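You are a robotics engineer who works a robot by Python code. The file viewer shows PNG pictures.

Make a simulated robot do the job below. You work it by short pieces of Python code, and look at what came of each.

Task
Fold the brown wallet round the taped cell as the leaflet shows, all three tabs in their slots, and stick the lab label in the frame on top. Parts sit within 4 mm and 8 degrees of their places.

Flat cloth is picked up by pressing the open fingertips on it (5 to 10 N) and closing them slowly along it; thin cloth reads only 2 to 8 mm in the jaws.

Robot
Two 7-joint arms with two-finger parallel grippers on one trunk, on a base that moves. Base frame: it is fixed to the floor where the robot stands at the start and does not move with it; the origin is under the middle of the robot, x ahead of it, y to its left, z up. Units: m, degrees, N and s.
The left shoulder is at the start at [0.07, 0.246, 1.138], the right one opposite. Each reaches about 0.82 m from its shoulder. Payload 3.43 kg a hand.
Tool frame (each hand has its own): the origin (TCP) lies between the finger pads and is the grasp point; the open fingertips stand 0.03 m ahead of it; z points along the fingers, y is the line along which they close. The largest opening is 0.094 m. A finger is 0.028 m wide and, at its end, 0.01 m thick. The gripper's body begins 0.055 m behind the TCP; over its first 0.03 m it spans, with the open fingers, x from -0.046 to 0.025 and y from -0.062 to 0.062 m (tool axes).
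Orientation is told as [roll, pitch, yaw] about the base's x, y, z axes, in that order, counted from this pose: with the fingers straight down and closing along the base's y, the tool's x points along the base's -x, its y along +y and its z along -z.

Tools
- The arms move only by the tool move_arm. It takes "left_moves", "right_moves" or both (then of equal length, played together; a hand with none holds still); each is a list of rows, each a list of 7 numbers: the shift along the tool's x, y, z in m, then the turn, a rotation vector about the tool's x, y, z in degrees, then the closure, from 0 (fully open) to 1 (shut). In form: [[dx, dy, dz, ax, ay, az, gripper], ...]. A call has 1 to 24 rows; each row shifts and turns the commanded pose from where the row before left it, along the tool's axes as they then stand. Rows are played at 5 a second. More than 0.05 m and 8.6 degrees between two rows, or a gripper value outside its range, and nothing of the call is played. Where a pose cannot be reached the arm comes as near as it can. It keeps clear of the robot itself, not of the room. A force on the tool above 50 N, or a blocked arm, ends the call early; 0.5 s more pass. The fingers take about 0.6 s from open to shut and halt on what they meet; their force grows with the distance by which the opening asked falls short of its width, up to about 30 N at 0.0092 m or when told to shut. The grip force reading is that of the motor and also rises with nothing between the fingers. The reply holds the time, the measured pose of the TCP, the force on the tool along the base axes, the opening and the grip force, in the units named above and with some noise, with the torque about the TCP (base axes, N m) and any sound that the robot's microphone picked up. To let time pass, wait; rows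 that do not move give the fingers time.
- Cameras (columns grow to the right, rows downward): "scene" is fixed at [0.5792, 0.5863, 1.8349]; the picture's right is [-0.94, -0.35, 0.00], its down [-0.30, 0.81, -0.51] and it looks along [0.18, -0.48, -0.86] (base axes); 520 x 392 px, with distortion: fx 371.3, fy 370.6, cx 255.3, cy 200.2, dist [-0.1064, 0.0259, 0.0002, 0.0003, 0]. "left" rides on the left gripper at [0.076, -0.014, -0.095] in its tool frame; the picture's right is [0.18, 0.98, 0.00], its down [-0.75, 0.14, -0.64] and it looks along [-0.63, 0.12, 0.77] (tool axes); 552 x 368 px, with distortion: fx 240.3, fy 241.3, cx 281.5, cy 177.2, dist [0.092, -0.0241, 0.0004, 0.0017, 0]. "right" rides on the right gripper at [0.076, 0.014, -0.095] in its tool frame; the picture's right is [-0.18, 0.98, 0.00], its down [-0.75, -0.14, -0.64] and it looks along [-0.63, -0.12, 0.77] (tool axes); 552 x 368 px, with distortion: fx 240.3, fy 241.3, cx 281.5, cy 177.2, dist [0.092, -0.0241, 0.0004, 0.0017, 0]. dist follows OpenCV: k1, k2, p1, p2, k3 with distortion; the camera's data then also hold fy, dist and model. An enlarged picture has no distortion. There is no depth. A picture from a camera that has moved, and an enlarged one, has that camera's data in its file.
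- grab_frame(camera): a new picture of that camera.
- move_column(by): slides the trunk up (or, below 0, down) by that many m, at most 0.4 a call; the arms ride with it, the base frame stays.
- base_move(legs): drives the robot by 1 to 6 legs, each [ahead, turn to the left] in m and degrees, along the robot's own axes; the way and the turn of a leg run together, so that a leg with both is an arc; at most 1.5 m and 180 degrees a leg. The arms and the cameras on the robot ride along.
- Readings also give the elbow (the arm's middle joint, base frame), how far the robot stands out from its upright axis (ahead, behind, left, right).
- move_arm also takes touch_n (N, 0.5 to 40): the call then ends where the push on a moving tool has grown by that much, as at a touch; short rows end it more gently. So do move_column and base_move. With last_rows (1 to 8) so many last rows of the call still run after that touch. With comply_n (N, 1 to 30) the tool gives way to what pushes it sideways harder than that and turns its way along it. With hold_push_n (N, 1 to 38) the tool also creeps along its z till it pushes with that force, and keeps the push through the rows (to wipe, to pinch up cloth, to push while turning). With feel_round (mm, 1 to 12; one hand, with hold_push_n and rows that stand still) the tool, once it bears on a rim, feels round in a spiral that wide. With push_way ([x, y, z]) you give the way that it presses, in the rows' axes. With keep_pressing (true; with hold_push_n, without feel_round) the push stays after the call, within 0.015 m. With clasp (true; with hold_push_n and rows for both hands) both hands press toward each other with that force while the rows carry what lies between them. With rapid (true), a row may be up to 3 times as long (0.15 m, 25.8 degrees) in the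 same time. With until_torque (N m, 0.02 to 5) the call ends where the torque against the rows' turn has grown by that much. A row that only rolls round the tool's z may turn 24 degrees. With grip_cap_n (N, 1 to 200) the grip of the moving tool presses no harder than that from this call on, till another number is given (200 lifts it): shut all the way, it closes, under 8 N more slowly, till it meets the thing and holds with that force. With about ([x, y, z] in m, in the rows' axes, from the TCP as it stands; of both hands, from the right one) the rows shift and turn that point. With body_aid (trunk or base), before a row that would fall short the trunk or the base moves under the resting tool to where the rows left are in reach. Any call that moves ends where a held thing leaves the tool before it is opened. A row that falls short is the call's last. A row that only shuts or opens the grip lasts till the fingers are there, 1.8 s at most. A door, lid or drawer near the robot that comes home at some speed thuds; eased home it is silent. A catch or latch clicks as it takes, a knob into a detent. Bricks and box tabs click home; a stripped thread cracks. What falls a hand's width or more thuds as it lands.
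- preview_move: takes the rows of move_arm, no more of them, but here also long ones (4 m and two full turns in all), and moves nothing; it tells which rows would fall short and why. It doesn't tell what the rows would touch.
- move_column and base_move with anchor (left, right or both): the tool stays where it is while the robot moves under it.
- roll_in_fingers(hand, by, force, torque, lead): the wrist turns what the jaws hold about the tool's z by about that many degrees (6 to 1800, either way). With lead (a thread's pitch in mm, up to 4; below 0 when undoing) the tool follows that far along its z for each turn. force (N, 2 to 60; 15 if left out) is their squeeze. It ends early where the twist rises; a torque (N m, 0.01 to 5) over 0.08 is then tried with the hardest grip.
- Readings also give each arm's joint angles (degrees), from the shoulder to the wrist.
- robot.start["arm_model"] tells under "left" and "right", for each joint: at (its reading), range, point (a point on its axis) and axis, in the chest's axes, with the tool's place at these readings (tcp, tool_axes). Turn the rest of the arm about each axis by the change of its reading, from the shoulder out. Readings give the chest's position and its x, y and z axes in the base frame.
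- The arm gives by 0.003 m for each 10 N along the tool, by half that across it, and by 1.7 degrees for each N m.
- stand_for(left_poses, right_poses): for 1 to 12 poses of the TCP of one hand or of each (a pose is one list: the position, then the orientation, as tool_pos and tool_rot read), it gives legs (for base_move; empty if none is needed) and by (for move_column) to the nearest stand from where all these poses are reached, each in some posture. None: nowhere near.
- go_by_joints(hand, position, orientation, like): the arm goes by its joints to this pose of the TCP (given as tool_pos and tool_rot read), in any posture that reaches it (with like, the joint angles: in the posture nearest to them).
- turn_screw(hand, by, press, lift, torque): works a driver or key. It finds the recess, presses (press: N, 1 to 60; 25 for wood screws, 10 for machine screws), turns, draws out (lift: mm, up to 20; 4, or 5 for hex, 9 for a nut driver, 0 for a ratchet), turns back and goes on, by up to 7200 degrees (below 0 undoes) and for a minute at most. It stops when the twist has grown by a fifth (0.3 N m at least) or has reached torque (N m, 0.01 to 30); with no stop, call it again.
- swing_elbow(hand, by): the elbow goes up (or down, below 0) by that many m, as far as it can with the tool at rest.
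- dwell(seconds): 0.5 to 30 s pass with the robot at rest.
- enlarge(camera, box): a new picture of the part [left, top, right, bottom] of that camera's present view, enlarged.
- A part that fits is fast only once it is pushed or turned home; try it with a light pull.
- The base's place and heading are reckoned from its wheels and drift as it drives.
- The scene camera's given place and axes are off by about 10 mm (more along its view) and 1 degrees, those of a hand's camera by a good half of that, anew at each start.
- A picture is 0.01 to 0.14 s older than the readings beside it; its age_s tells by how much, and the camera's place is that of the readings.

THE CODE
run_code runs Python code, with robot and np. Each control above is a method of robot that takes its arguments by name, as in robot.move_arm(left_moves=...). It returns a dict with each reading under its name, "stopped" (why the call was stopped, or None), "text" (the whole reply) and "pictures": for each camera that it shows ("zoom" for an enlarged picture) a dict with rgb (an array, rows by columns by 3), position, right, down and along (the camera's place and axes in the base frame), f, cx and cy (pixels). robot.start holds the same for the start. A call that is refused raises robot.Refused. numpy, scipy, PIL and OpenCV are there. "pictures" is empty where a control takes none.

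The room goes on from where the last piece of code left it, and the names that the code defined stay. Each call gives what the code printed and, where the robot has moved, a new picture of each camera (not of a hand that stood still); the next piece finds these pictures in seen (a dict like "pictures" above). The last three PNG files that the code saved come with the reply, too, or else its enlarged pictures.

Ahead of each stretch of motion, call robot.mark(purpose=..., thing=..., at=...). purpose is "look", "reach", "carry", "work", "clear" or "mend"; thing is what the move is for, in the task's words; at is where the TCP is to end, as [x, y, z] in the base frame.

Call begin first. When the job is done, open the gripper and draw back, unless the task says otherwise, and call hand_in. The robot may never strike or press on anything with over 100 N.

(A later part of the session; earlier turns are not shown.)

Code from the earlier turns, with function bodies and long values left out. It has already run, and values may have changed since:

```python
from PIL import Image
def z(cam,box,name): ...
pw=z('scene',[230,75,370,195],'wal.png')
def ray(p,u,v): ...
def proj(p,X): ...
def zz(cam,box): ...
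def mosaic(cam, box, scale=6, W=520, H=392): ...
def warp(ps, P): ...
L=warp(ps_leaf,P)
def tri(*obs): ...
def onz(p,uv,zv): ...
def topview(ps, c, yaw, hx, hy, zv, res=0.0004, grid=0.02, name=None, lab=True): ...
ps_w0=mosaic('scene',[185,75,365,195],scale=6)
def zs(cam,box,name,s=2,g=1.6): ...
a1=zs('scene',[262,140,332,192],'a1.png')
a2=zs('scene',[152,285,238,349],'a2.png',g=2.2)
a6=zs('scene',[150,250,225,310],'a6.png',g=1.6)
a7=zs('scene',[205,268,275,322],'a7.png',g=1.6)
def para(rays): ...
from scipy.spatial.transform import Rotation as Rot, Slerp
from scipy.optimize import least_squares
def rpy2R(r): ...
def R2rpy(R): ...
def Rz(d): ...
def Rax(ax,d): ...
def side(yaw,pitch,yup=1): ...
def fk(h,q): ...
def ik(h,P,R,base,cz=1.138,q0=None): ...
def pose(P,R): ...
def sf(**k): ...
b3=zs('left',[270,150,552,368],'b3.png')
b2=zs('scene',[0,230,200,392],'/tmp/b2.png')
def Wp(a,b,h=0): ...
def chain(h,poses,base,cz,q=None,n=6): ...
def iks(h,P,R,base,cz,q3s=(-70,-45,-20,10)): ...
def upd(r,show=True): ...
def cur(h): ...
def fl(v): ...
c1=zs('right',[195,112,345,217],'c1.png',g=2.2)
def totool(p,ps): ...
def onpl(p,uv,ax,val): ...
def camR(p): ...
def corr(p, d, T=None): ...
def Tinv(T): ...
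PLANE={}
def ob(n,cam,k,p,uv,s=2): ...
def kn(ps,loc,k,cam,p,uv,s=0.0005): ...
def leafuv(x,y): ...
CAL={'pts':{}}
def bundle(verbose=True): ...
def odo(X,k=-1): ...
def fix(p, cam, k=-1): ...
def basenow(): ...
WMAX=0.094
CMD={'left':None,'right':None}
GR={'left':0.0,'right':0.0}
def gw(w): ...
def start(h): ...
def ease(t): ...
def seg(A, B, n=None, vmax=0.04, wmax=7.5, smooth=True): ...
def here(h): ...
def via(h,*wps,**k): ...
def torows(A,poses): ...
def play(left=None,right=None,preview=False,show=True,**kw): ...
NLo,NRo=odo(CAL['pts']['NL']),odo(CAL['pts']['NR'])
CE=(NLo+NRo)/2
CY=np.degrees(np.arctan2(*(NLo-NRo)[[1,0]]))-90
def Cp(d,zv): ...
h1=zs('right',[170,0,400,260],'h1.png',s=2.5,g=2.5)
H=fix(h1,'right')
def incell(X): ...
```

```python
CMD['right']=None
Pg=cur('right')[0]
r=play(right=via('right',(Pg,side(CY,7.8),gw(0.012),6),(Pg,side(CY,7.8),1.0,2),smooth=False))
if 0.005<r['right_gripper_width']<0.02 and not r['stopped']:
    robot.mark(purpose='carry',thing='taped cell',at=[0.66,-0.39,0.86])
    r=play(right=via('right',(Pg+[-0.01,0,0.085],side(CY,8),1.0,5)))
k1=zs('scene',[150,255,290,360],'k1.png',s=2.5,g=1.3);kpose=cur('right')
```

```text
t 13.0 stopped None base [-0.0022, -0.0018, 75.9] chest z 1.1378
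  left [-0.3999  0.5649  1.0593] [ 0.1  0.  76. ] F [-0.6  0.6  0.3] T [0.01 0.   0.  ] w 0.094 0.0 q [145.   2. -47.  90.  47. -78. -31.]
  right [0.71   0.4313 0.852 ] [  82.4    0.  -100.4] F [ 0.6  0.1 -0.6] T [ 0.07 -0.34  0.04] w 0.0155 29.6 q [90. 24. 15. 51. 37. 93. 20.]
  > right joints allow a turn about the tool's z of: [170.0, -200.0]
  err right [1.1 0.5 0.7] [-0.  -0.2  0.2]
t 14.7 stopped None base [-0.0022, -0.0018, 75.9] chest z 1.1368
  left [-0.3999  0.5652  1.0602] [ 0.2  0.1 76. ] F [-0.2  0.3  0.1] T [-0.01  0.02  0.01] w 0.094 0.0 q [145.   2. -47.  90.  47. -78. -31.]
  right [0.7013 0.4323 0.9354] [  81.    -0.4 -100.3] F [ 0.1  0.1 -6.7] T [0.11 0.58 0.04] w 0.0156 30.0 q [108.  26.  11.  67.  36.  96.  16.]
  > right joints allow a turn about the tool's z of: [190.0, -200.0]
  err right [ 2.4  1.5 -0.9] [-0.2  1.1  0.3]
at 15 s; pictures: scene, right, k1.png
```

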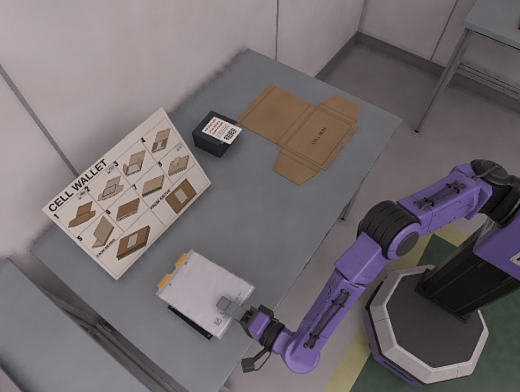

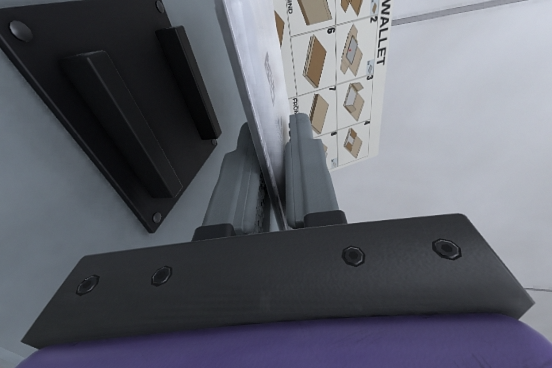

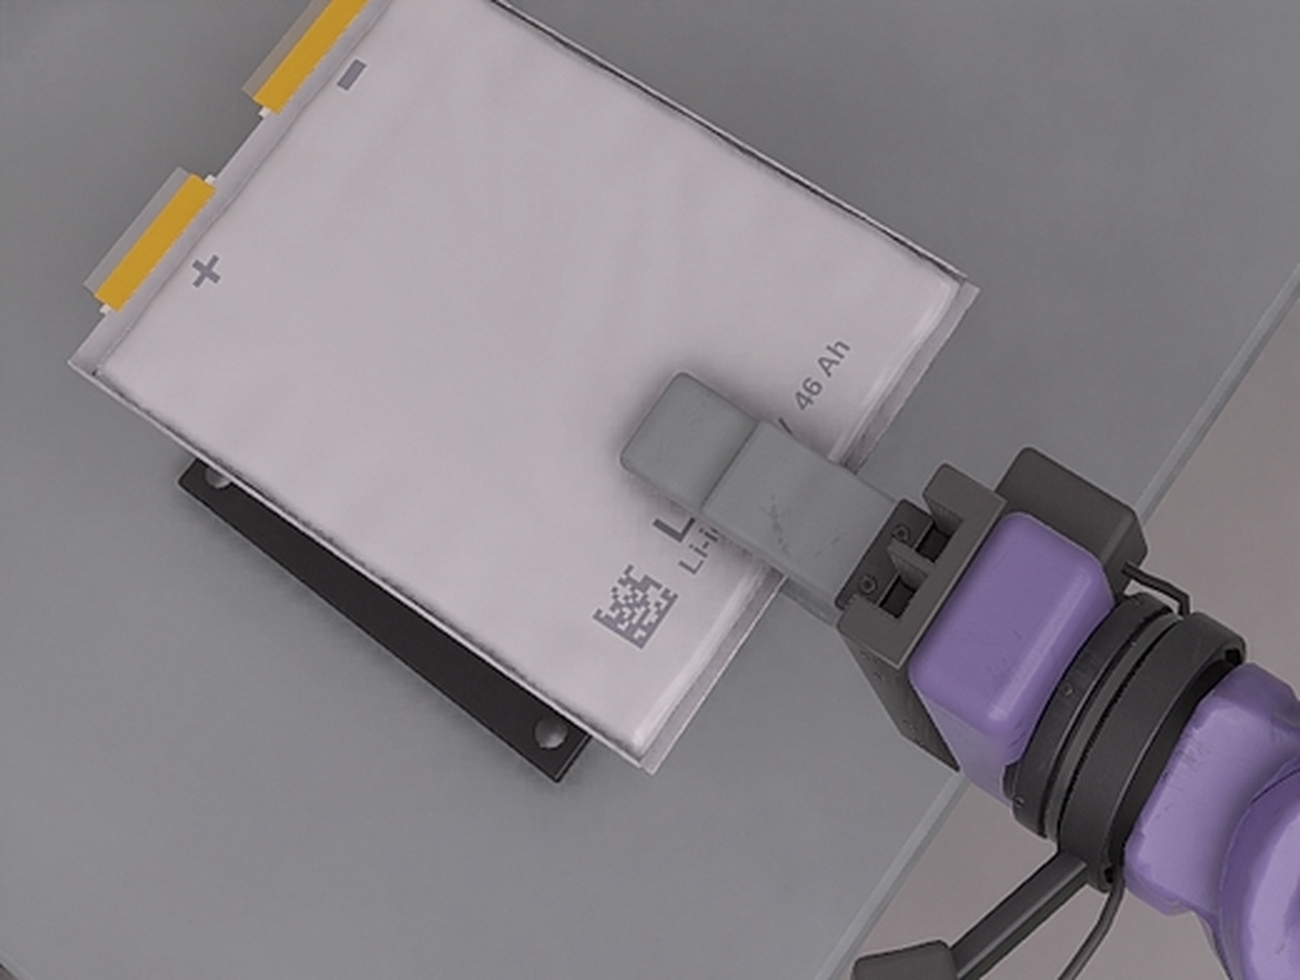

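```python
zc=CAL['Z']['ctop'];zs_=zc-0.0045
A2,A6,A7=[fix(p,'scene') for p in (a2,a6,a7)]
CM={}
for n,p,u,zv in [('NL',A2,(843,718),zs_),('NR',A7,(727,418),zs_),('plus',A6,(343,529),zc),('minus',A6,(534,266),zc),('qr',A2,(822,517),zc),('t1',A6,(171,539),zs_),('t2',A6,(297,380),zs_),('t3',A6,(379,275),zs_),('t4',A6,(498,126),zs_),('FL',A6,(156,645),zs_),('FR',A6,(597,88),zs_),('bFL',A6,(193,660),zs_),('bNL',A2,(834,700),zs_)]:
    X=incell(onz(p,u,zv));X[2]-=zs_;CM[n]=X;print(n,X*1000)
def fitpose(M,obs,P0,R0_):
    def f(x):
        R=Rot.from_rotvec(x[3:]).as_matrix()@R0_
        return np.concatenate([(proj(p,P0+x[:3]+R@M[n])-u) for n,p,u in obs])
    s=least_squares(f,np.zeros(6));print('res',np.abs(s.fun).max().round(1))
    return P0+s.x[:3],Rot.from_rotvec(s.x[3:]).as_matrix()@R0_
K=fix(k1,'scene')
Pc,Rc=fitpose(CM,[('NL',K,(652,772)),('NR',K,(979,290)),('plus',K,(205,271)),('minus',K,(351,75)),('qr',K,(635,606)),('t1',K,(84,287)),('t2',K,(178,167)),('t3',K,(242,91))],CE+[0,0,0.1],Rz(CY))
print(kpose[1].T@(Pc-kpose[0]),kpose[1].T@Rc)
b,cz=basenow()
def rel(x,y,zv,b=b): return Rz(b[2])@np.array([x,y,zv])+[b[0],b[1],0]
# swing about the wrist
def swing(A,wr1,yaw0,yaw1,p0,p1,n):
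    w0=A[0]-0.19*A[1][:,2];out=[]
    for t in np.linspace(0,1,n+1)[1:]:
        t=ease(t);R=side(yaw0+(yaw1-yaw0)*t,p0+(p1-p0)*t);w=w0+(wr1-w0)*t;w[2]=w0[2]+(wr1[2]-w0[2])*min(1,3*t);out.append((w+0.19*R[:,2],R,A[2]))
    return out
CMD['right']=None
sw=swing(here('right'),rel(0.50,-0.30,1.04),CY,b[2]+90,8,10,30)
play(right=sw,preview=True);
print([p[0].round(2) for p in sw[::5]])
```

```text
NL [-0.0171 74.6216  0.    ]
NR [ -0.4448 -74.749    0.    ]
plus [192.2513  33.9814   4.5   ]
minus [194.7914 -34.1402   4.5   ]
qr [27.6228 43.8452  4.5   ]
t1 [223.3855  55.3685   0.    ]
t2 [223.4955  13.6094   0.    ]
t3 [223.7936 -14.6216   0.    ]
t4 [223.7326 -56.1441   0.    ]
FL [211.0552  74.3959   0.    ]
FR [210.7573 -75.4152   0.    ]
bFL [202.3958  72.5075   0.    ]
bNL [ 3.7755 72.7283  0.    ]
res 1.1
[-0.0013 -0.0016 -0.0203] [[-0.0068  1.     -0.0066]
 [-0.0133  0.0065  0.9999]
 [ 0.9999  0.0069  0.0132]]
30 rows: every row is in reach
[array([0.7 , 0.44, 0.94]), array([0.68, 0.51, 0.97]), array([0.61, 0.59, 1.01]), array([0.48, 0.63, 1.01]), array([0.34, 0.59, 1.01]), array([0.26, 0.51, 1.01])]
at 15 s; pictures: scene
```

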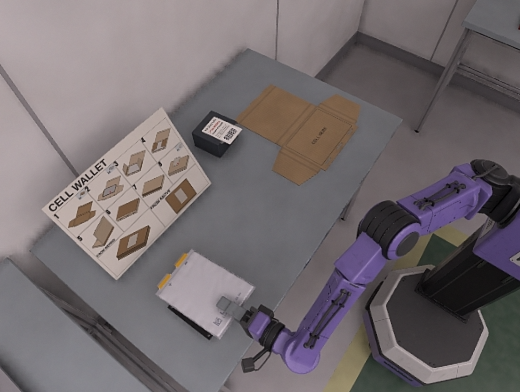

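```python
B2=corr(b2,CAL['scene']);B3=corr(b3,CAL['left'])
for zv in (0.80,0.84,0.88,0.92):
    p,q=onz(B2,(97,135),zv),onz(B2,(810,782),zv);c=onz(B3,(308,255),zv);d=(q-p)/np.linalg.norm(q-p)
    print(zv,c,np.cross(d,c-p)[2],onz(B3,(900,530),zv+0.03),onz(B2,(155,780),zv+0.03))
s0=corr(robot.start['pictures']['scene'],CAL['scene'])
print('other table',onz(s0,(475,18),0.8),onz(s0,(420,130),0))
```

```text
0.8 [0.7724 0.6906 0.8   ] -0.028342708765540126 [0.98   1.2598 0.83  ] [1.145  0.7677 0.83  ]
0.84 [0.727  0.6705 0.84  ] -0.0022820765446456004 [0.9045 1.1669 0.87  ] [1.1221 0.7601 0.87  ]
0.88 [0.6816 0.6504 0.88  ] 0.02377855567624898 [0.829  1.0739 0.91  ] [1.0992 0.7524 0.91  ]
0.92 [0.6362 0.6302 0.92  ] 0.04983918789714359 [0.7534 0.981  0.95  ] [1.0763 0.7448 0.95  ]
other table [ 0.216  -1.1867  0.8   ] [ 0.1747 -1.2551  0.    ]
at 15 s; pictures: none, as the robot has not moved
```

```python
ZT=0.7997;TH=0.0025
psw=[corr(p,CAL['scene']) for p in ps_w0]
Ow=CAL['pts']['sm'].copy();d=CAL['pts']['sl']-Ow;print(Ow,np.degrees(np.arctan2(d[1],d[0]))-90)
topview(psw,Ow[:2],-15,(-0.04,0.40),(-0.25,0.25),ZT+TH,res=0.00036,name='topw.png')
sa,sb=-0.31,0.08
def fake(a,bb,h): return rel(a-sa,bb-sb,ZT+h)
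sw=swing(here('right'),rel(0.42,-0.36,1.02),CY,b[2]+90,8,10,30)
y=b[2]+90
ex=[(fake(0.08,-0.09,0.05),side(y,12),1),(fake(0.08,-0.1,0.05),side(y,30),1),(fake(0.08,-0.1,0.06),side(y,50),1),(fake(0.08,-0.15,0.08),side(y,70),1),(fake(0.08,-0.18,0.04),side(y,88),1),(fake(0.08,-0.06,0.06),side(y,88),1),(fake(0.2,-0.04,0.12),side(y+45,90),1),(fake(0.335,-0.04,0.03),side(y+90,88),1)]
print(robot.preview_move(right_moves=torows(start('right'),sw[2::3]+ex))['text'])
```

```text
[ 0.6016 -0.2841  0.8021] -15.250867688406785
every row is in reach
at 15 s; pictures: scene, topw.png
```

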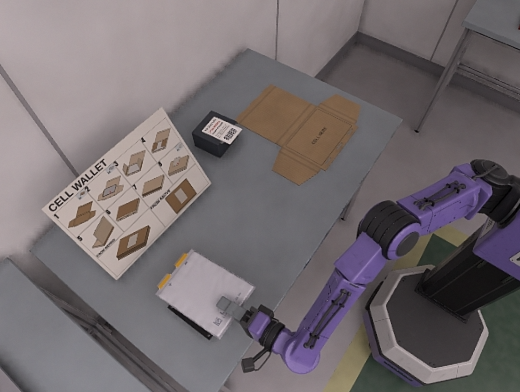

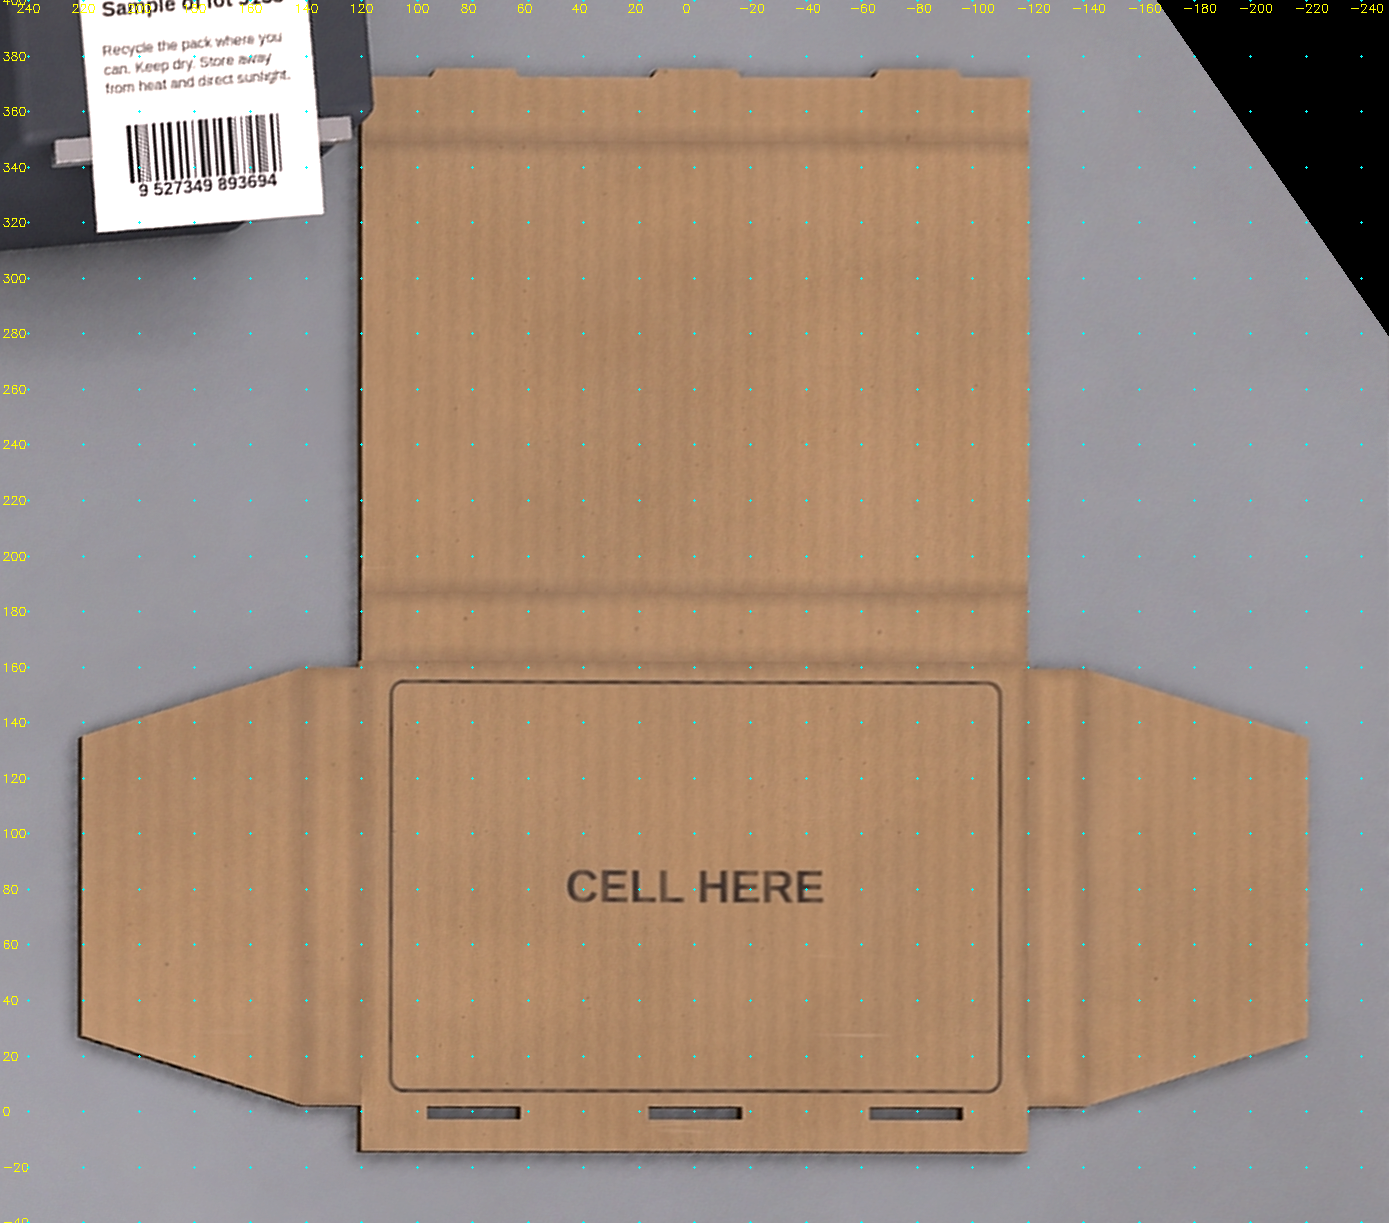

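```python
r=play(right=sw)
if not r['stopped']:
    r=upd(robot.base_move(legs=[[0,-98]]));CMD['right']=None
```

```text
err right [-0.5 -0.7  0.1] [-0.5 -0.8 -0.2]
t 23.5 stopped None base [-0.0022, -0.0018, 75.9] chest z 1.1378
  left [-0.3986  0.5653  1.06  ] [ 0.1  0.  76. ] F [-1.  -0.4  1. ] T [-0.01 -0.01 -0.01] w 0.094 0.1 q [145.   2. -47.  90.  47. -78. -31.]
  right [0.2675 0.3669 0.9856] [78.6 -0.3 75.9] F [ 0.3  0.5 -6.2] T [-0.2  -0.54 -0.01] w 0.0158 30.3 q [ 141.   38.   -1.  116. -153.   77.   99.]
  > right joints allow a turn about the tool's z of: [130.0, -280.0]
  err right [-3.1 -0.5 -1.4] [-0.  -1.4 -0.2]
t 28.3 stopped None base [-0.0005, 0.0023, -25.4] chest z 1.1374
  left [0.6344 0.2812 1.0595] [  0.    0.1 -25.4] F [-0.2  0.6 -0.4] T [-0.01  0.02  0.03] w 0.094 0.1 q [145.   2. -47.  90.  47. -78. -31.]
  right [ 0.3079 -0.3337  0.9864] [ 79.2   0.  -25.5] F [-0.3 -0.1 -7.8] T [-0.48  0.28  0.  ] w 0.0159 30.0 q [ 140.   38.   -1.  116. -153.   78.   99.]
at 28 s; pictures: scene, right, left
```

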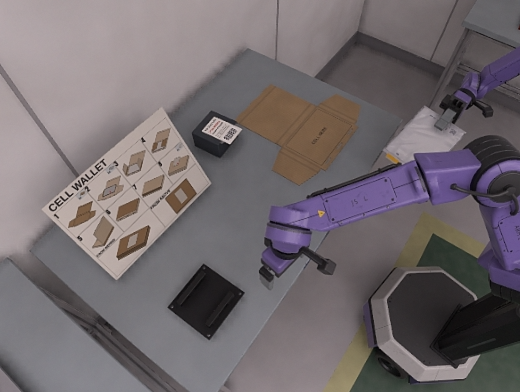

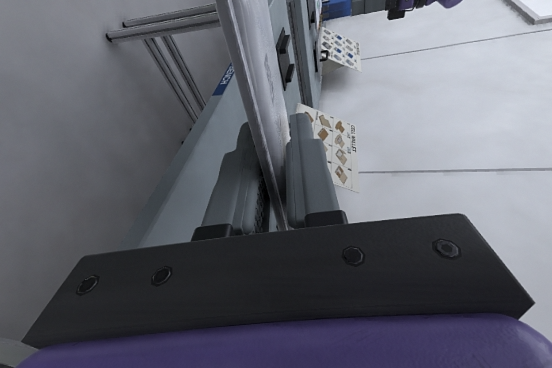

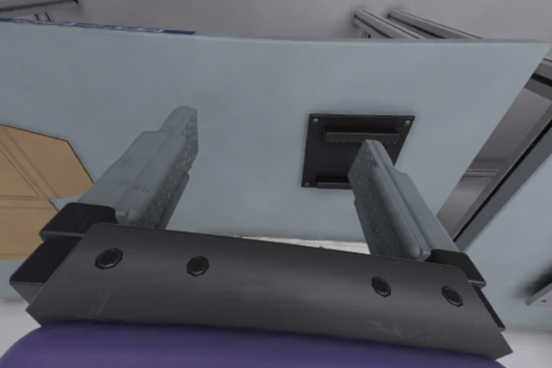

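```python
r=upd(robot.base_move(legs=[[0.333,9.5]]));CMD['right']=None
m1=zs('scene',[265,80,385,170],'m1.png',s=2.5,g=1.6);mposeR=cur('right');mposeL=cur('left')
```

```text
t 30.9 stopped None base [0.3067, -0.1151, -15.3] chest z 1.1372
  left [0.8809 0.2724 1.0587] [  0.    0.1 -15.4] F [-0.5  0.3  0.4] T [ 0.   -0.03  0.02] w 0.094 0.0 q [145.   2. -47.  90.  47. -78. -31.]
  right [ 0.6658 -0.3891  0.9826] [ 79.2   0.2 -15.4] F [ 0.   0.1 -6.9] T [-0.53  0.22 -0.02] w 0.0159 29.6 q [ 140.   38.   -1.  116. -153.   78.   99.]
at 31 s; pictures: scene, right, left, m1.png
```

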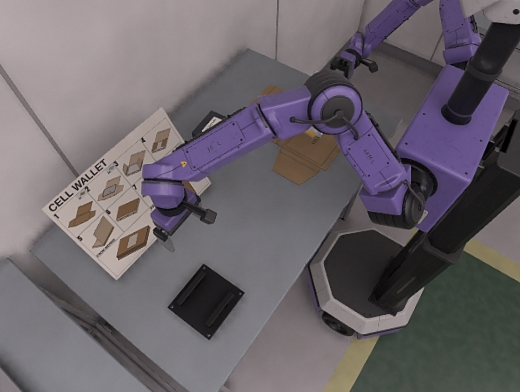

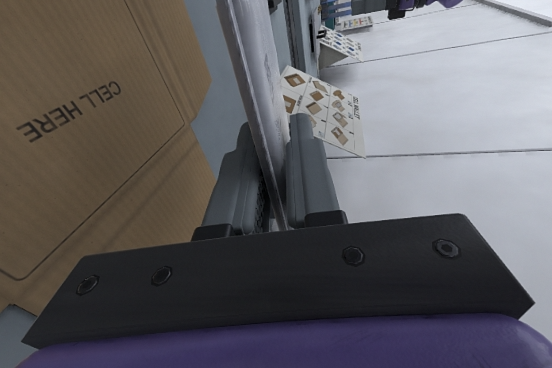

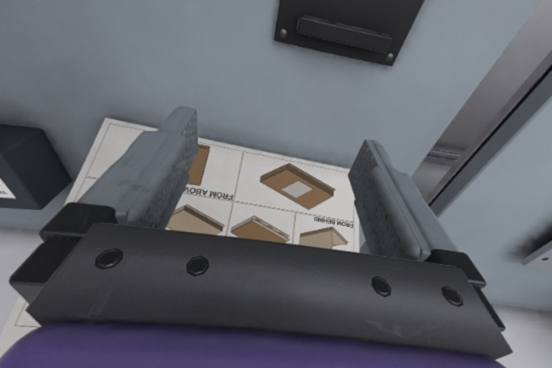

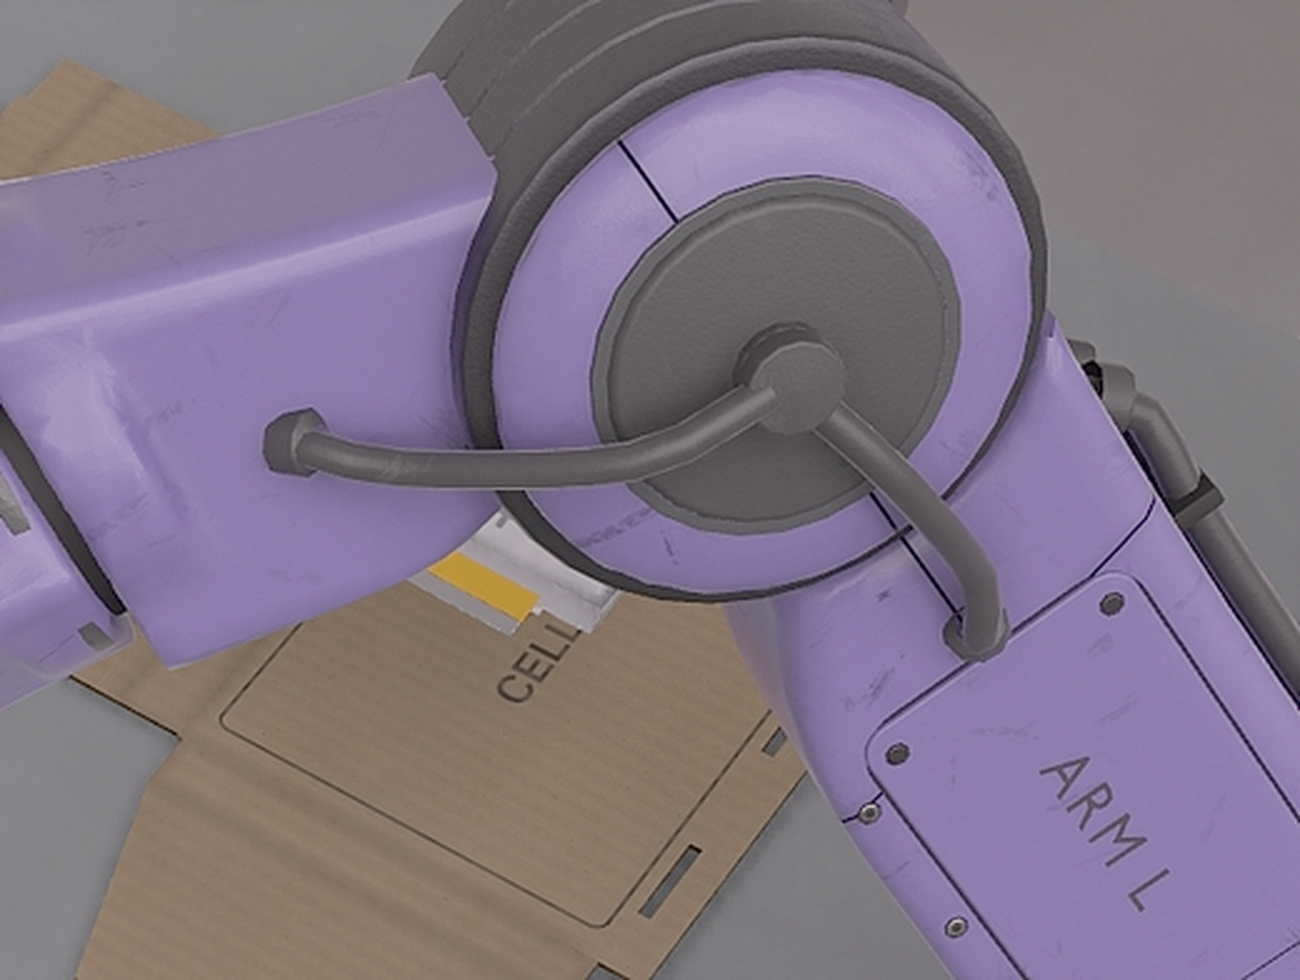

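```python
m2=zs('right',[10,0,260,170],'m2.png',s=2.5,g=1.8)
m3=zs('left',[60,0,420,240],'m3.png',s=2.5,g=1.4)
m4=zs('scene',[140,215,260,345],'m4.png',s=2.5,g=2)
```

```text
at 31 s; pictures: m2.png, m3.png, m4.png
```

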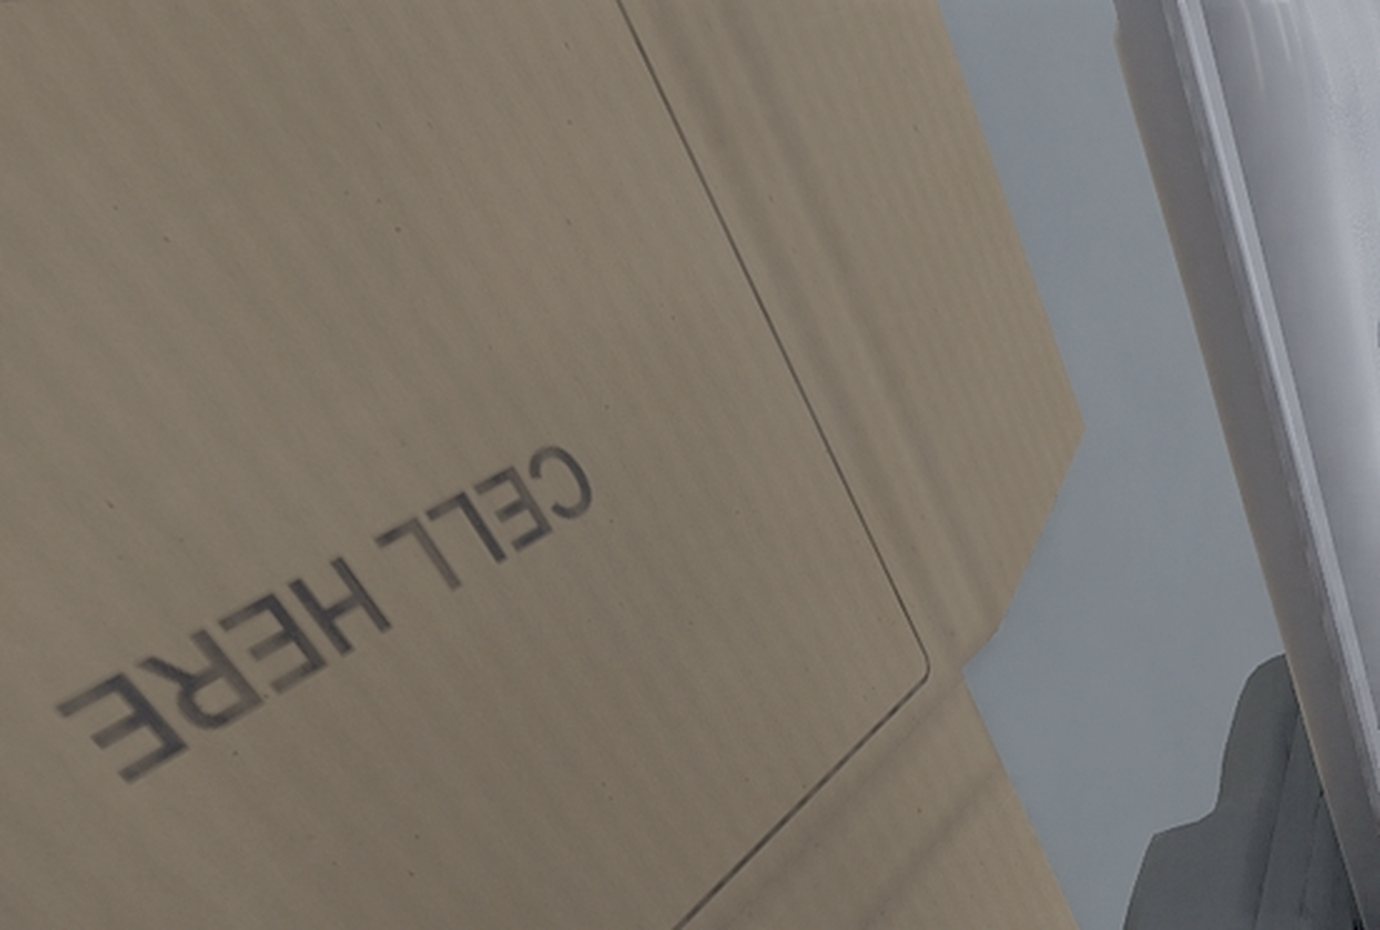

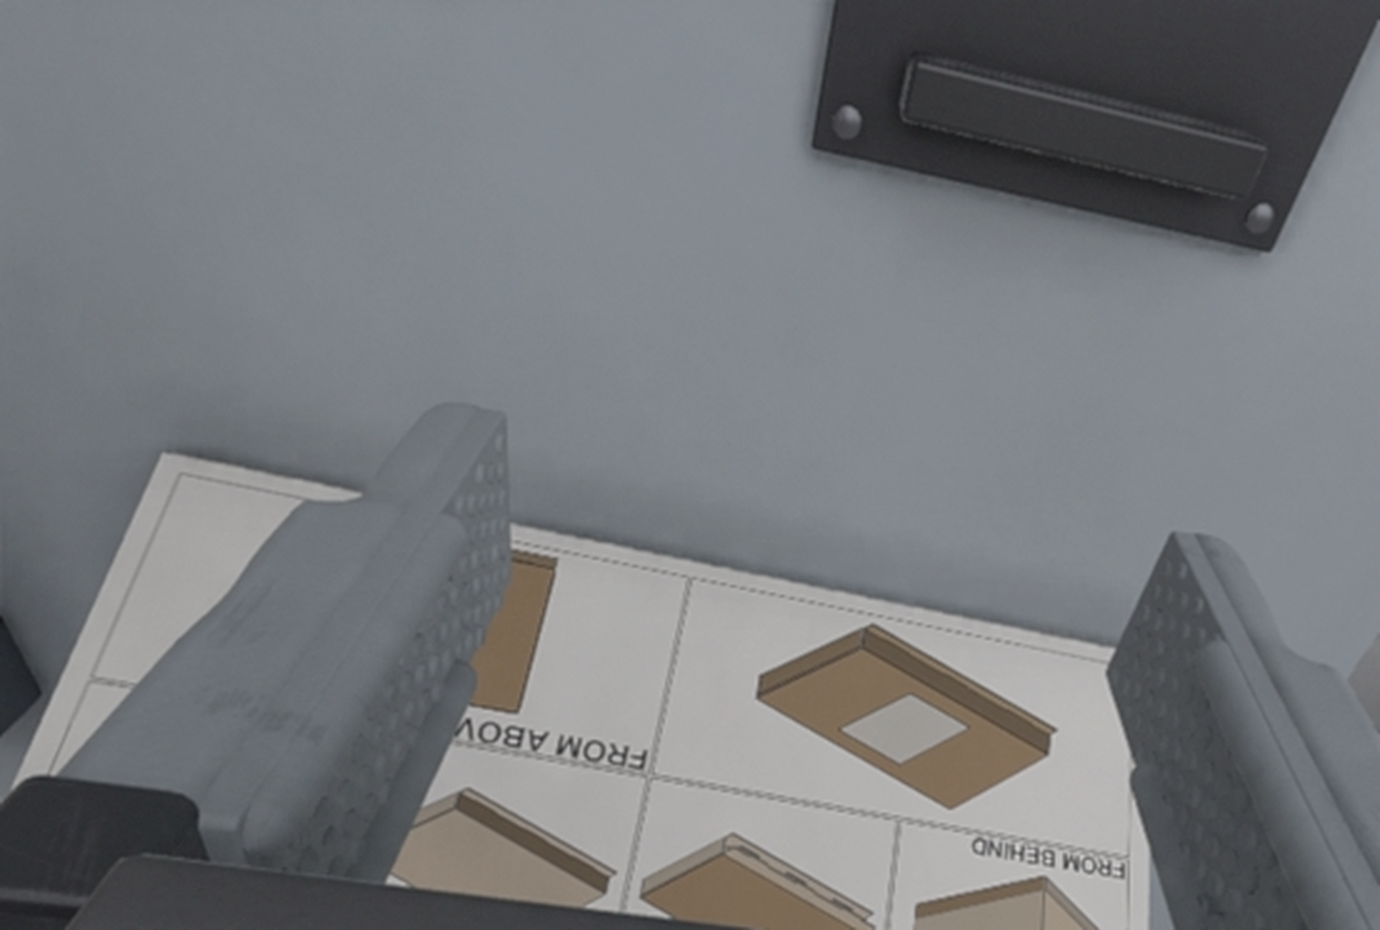

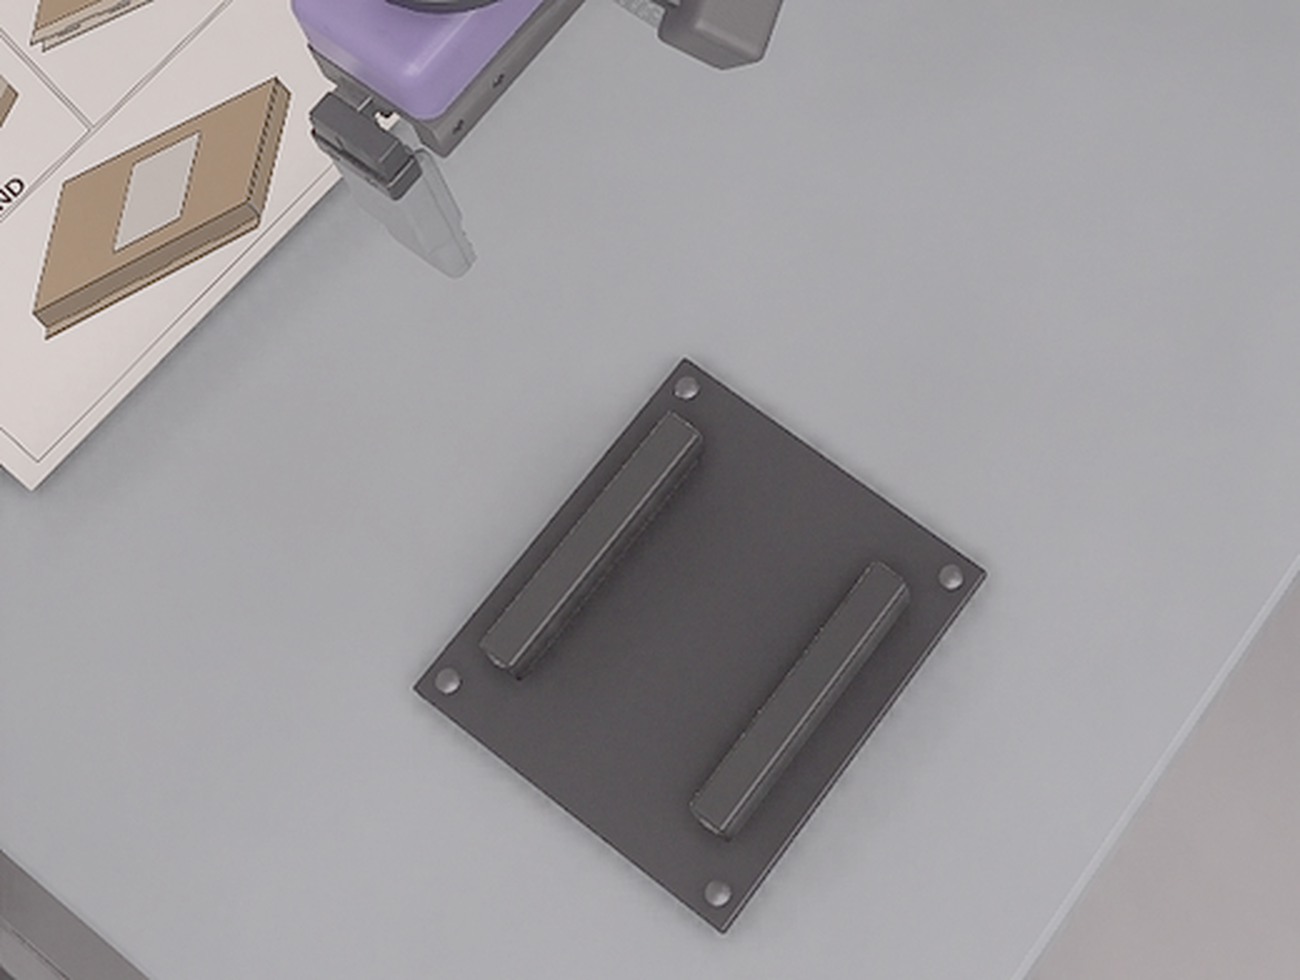

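```python
ob('bFR','scene',0,m4,(686,387));ob('bFR','left',2,m3,(847,122));ob('bFR','right',1,c1,(234,218))
ob('bFL','scene',0,m4,(448,682));ob('bFL','left',2,m3,(1260,217))
ob('bNR','scene',0,m4,(951,576));ob('bNR','right',1,c1,(719,131))
for n in ('bFR','bFL','bNR'):PLANE[n]=('bolt',0)
ob('l1','left',2,m3,(180,473));ob('l3','left',2,m3,(650,777))
ob('l6','left',2,m3,(968,726));ob('l6','scene',0,m4,(114,252))
ob('lf2','scene',0,a1,(146,452));ob('lf2','right',2,m2,(1085,429));PLANE['lf2']=('table',TH)
ob('lc','scene',0,a1,(294,113),3);ob('lc','right',2,m2,(961,668),3);PLANE['lc']=('table',TH)
ob('frFL','scene',0,a1,(350,92));ob('frFL','right',2,m2,(928,668));PLANE['frFL']=('table',TH)
pwc=corr(pw,CAL['scene'])
def topuv(x,y): return proj(pwc,np.r_[Ow[:2],ZT+TH]+Rz(-15)@[0.40-y*0.00036,0.25-x*0.00036,0])
ob('H','scene',0,pw,topuv(713,887),0.7);ob('H','right',2,m2,(340,610));PLANE['H']=('table',TH)
ob('E','scene',0,pw,topuv(821,902),0.7);ob('E','right',2,m2,(62,710));PLANE['E']=('table',TH)
kn(mposeL,(.0137,.047,.03),2,'scene',m4,(475,262))
bundle()
O=odo(CAL['pts']['sm']);ZT=CAL['Z']['table'];O[2]=ZT;WY=-15.05-CAL['T'][-1][2];print(O,WY)
def shot(cam): return fix(robot.grab_frame(camera=cam)['pictures'][cam],cam)
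i1=topview([fix(p,'scene') for p in ps_w0],O[:2],WY,(-0.03,0.2),(-0.25,0.25),ZT+TH,res=0.00036)
i2=topview([shot('right'),fix(m2,'right')],O[:2],WY,(-0.03,0.2),(-0.25,0.25),ZT+TH,res=0.00036)
Image.fromarray(np.vstack([i1,i2])).save('topw.png')
Image.fromarray(L[220:380,760:1020]).resize((1300,800),Image.BICUBIC).save('l3.png')
```

```text
cost 47.287747866020034 232 124
scene [0.0069 0.0031 0.0119] [-0.3001 -0.9354  0.0906]
left [ 0.0018 -0.0031  0.0018] [-0.0648 -0.3046 -0.2487]
right [0.0005 0.0001 0.0049] [-0.1523  0.2498 -0.3725]
T [array([0., 0., 0.]), array([ 0.0017, -0.0053, -2.2485]), array([0.0025, 0.0011, 1.1458])] Z {'bolt': np.float64(0.8061523256506694), 'ctop': np.float64(0.8374004411322113), 'label': np.float64(0.874183600475875), 'table': np.float64(0.7999887272556633)} [0.0011 0.0006 0.0012 0.0006]
big [(('NR', 'right'), array([-0.8,  2.1])), (('kn1', 'right'), array([-1.7, -2.2])), (('kn2', 'right'), array([ 3.2, -1. ])), (('kn3', 'right'), array([4.3, 1.8]))]
[ 0.5934 -0.2957  0.8   ] -16.1958309790123
at 31 s; pictures: topw.png, l3.png
```

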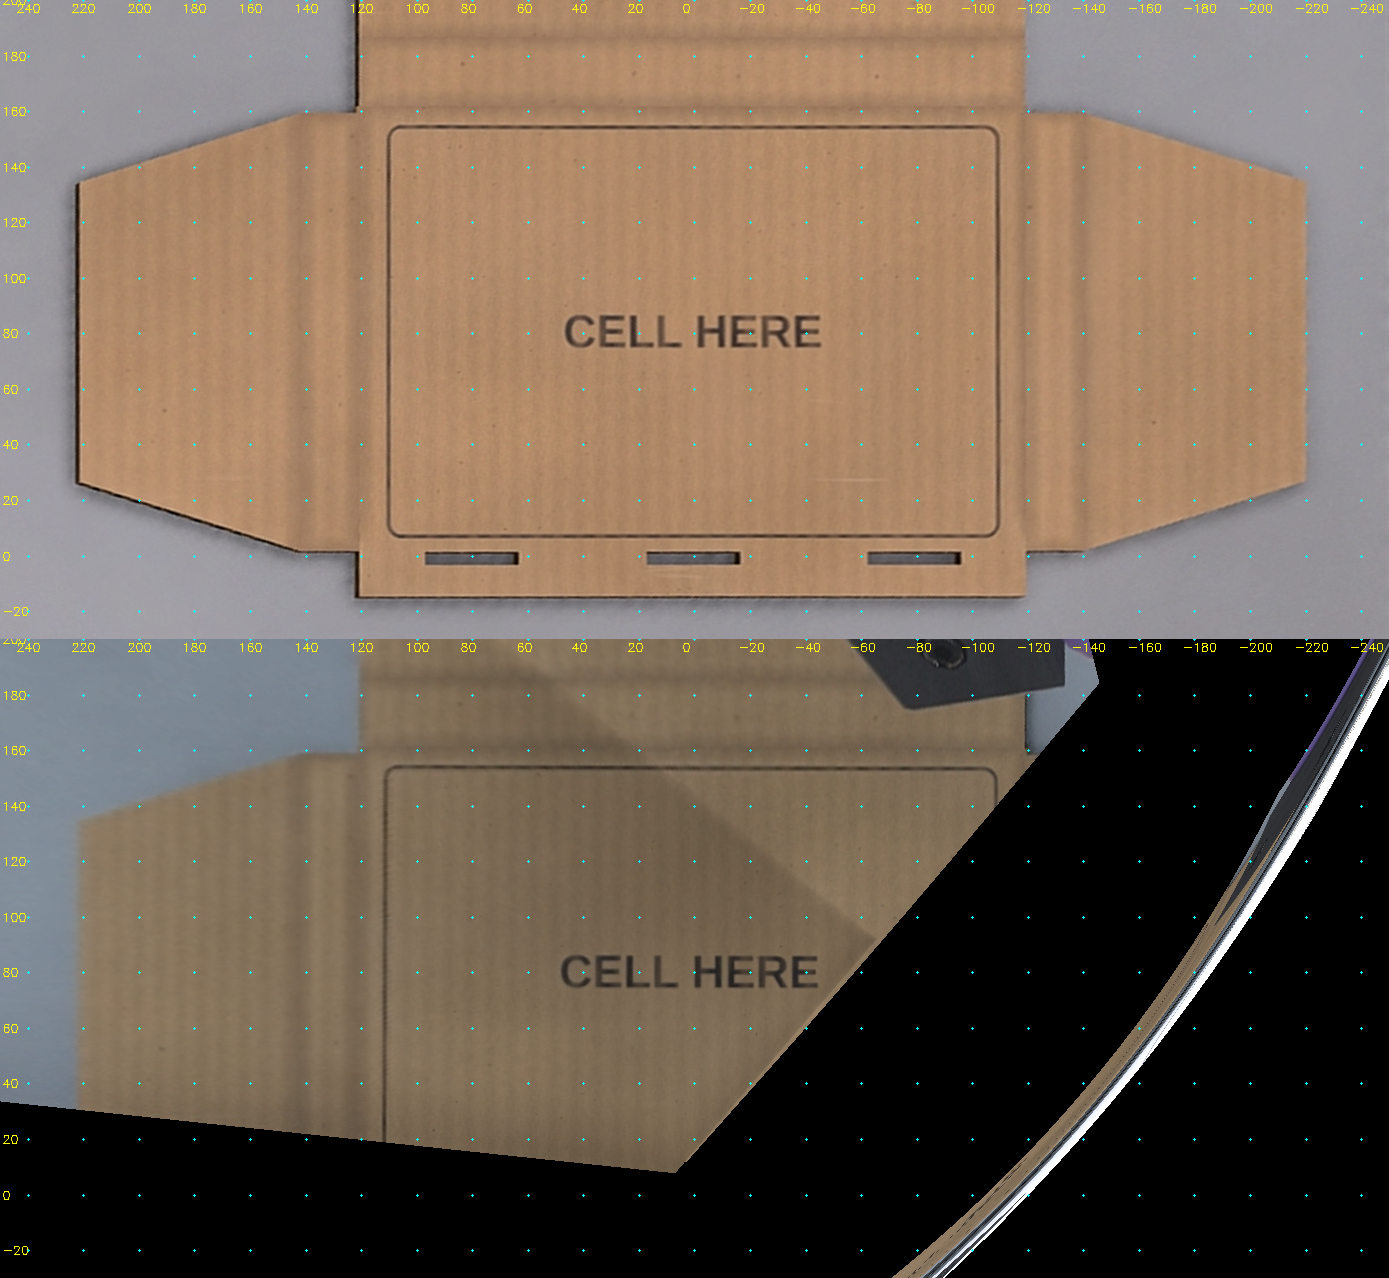

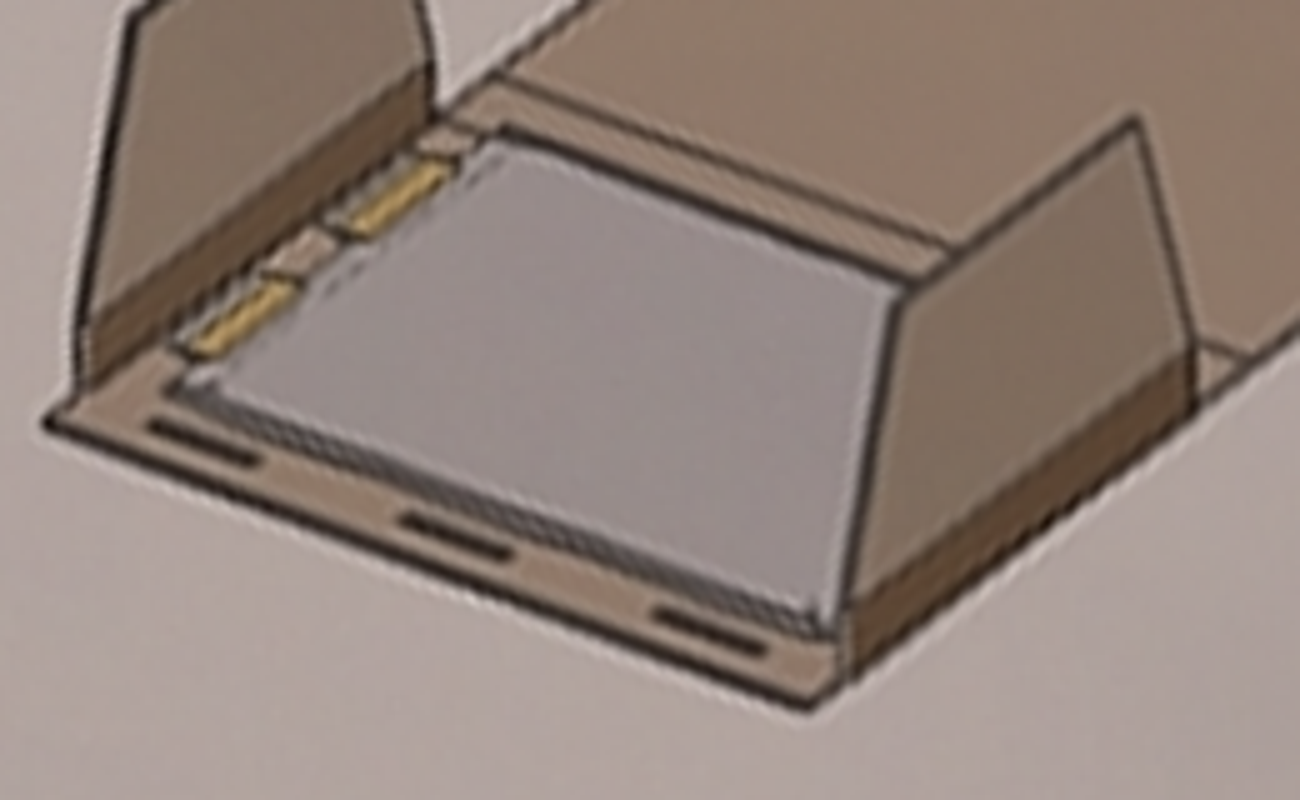

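```python
O=O+Rz(WY)@[0,0.0005,0]
def inW(X): return Rz(-WY)@(np.array(X)-O)
cP=kpose[1].T@(Pc-kpose[0]);cR=kpose[1].T@Rc
def cellR(pitch): return Rz(WY+90)@Rax([0,1,0],pitch)
def place_pose(pitch,lift,db=0,da=0):
    Rc_=cellR(pitch);edge=Wp(0.0807+da,-0.112+0.2024+db,TH+lift)
    Pc_=edge-Rc_@np.array([0.2024,0,-0.006]);R=Rc_@cR.T
    return Pc_-R@cP,R
P,R=place_pose(11.5,0.012);print(inW(P),R2rpy(R))
robot.mark(purpose='carry',thing='taped cell',at=fl(place_pose(11.5,0)[0]))
r=play(right=via('right',(P,R,1.0,8)))
n1=zs('scene',[272,122,347,178],'n1.png',s=2.5,g=1.3);npose=cur('right')
n2=zs('right',[130,0,330,200],'n2.png',s=2,g=1.8)
```

```text
[ 0.0792 -0.0865  0.0585] [ 79.2578  -0.2915 -15.7387]
t 33.7 stopped None base [0.3067, -0.1151, -15.3] chest z 1.1381
  left [0.8793 0.2712 1.0596] [  0.    0.1 -15.4] F [ 0.   0.  -0.5] T [ 0.   -0.02 -0.02] w 0.094 0.1 q [145.   2. -47.  90.  47. -78. -31.]
  right [ 0.6453 -0.402   0.8597] [ 79.2  -0.3 -15.7] F [ 0.4  0.  -7.2] T [-0.5   0.22 -0.02] w 0.0159 30.4 q [ 115.   38.    4.  104. -153.   80.   84.]
  > right joints allow a turn about the tool's z of: [150.0, -260.0]
  err right [-0.2 -1.6  1.2] [-0.1  0.   0. ]
at 34 s; pictures: scene, right, n1.png, n2.png
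```

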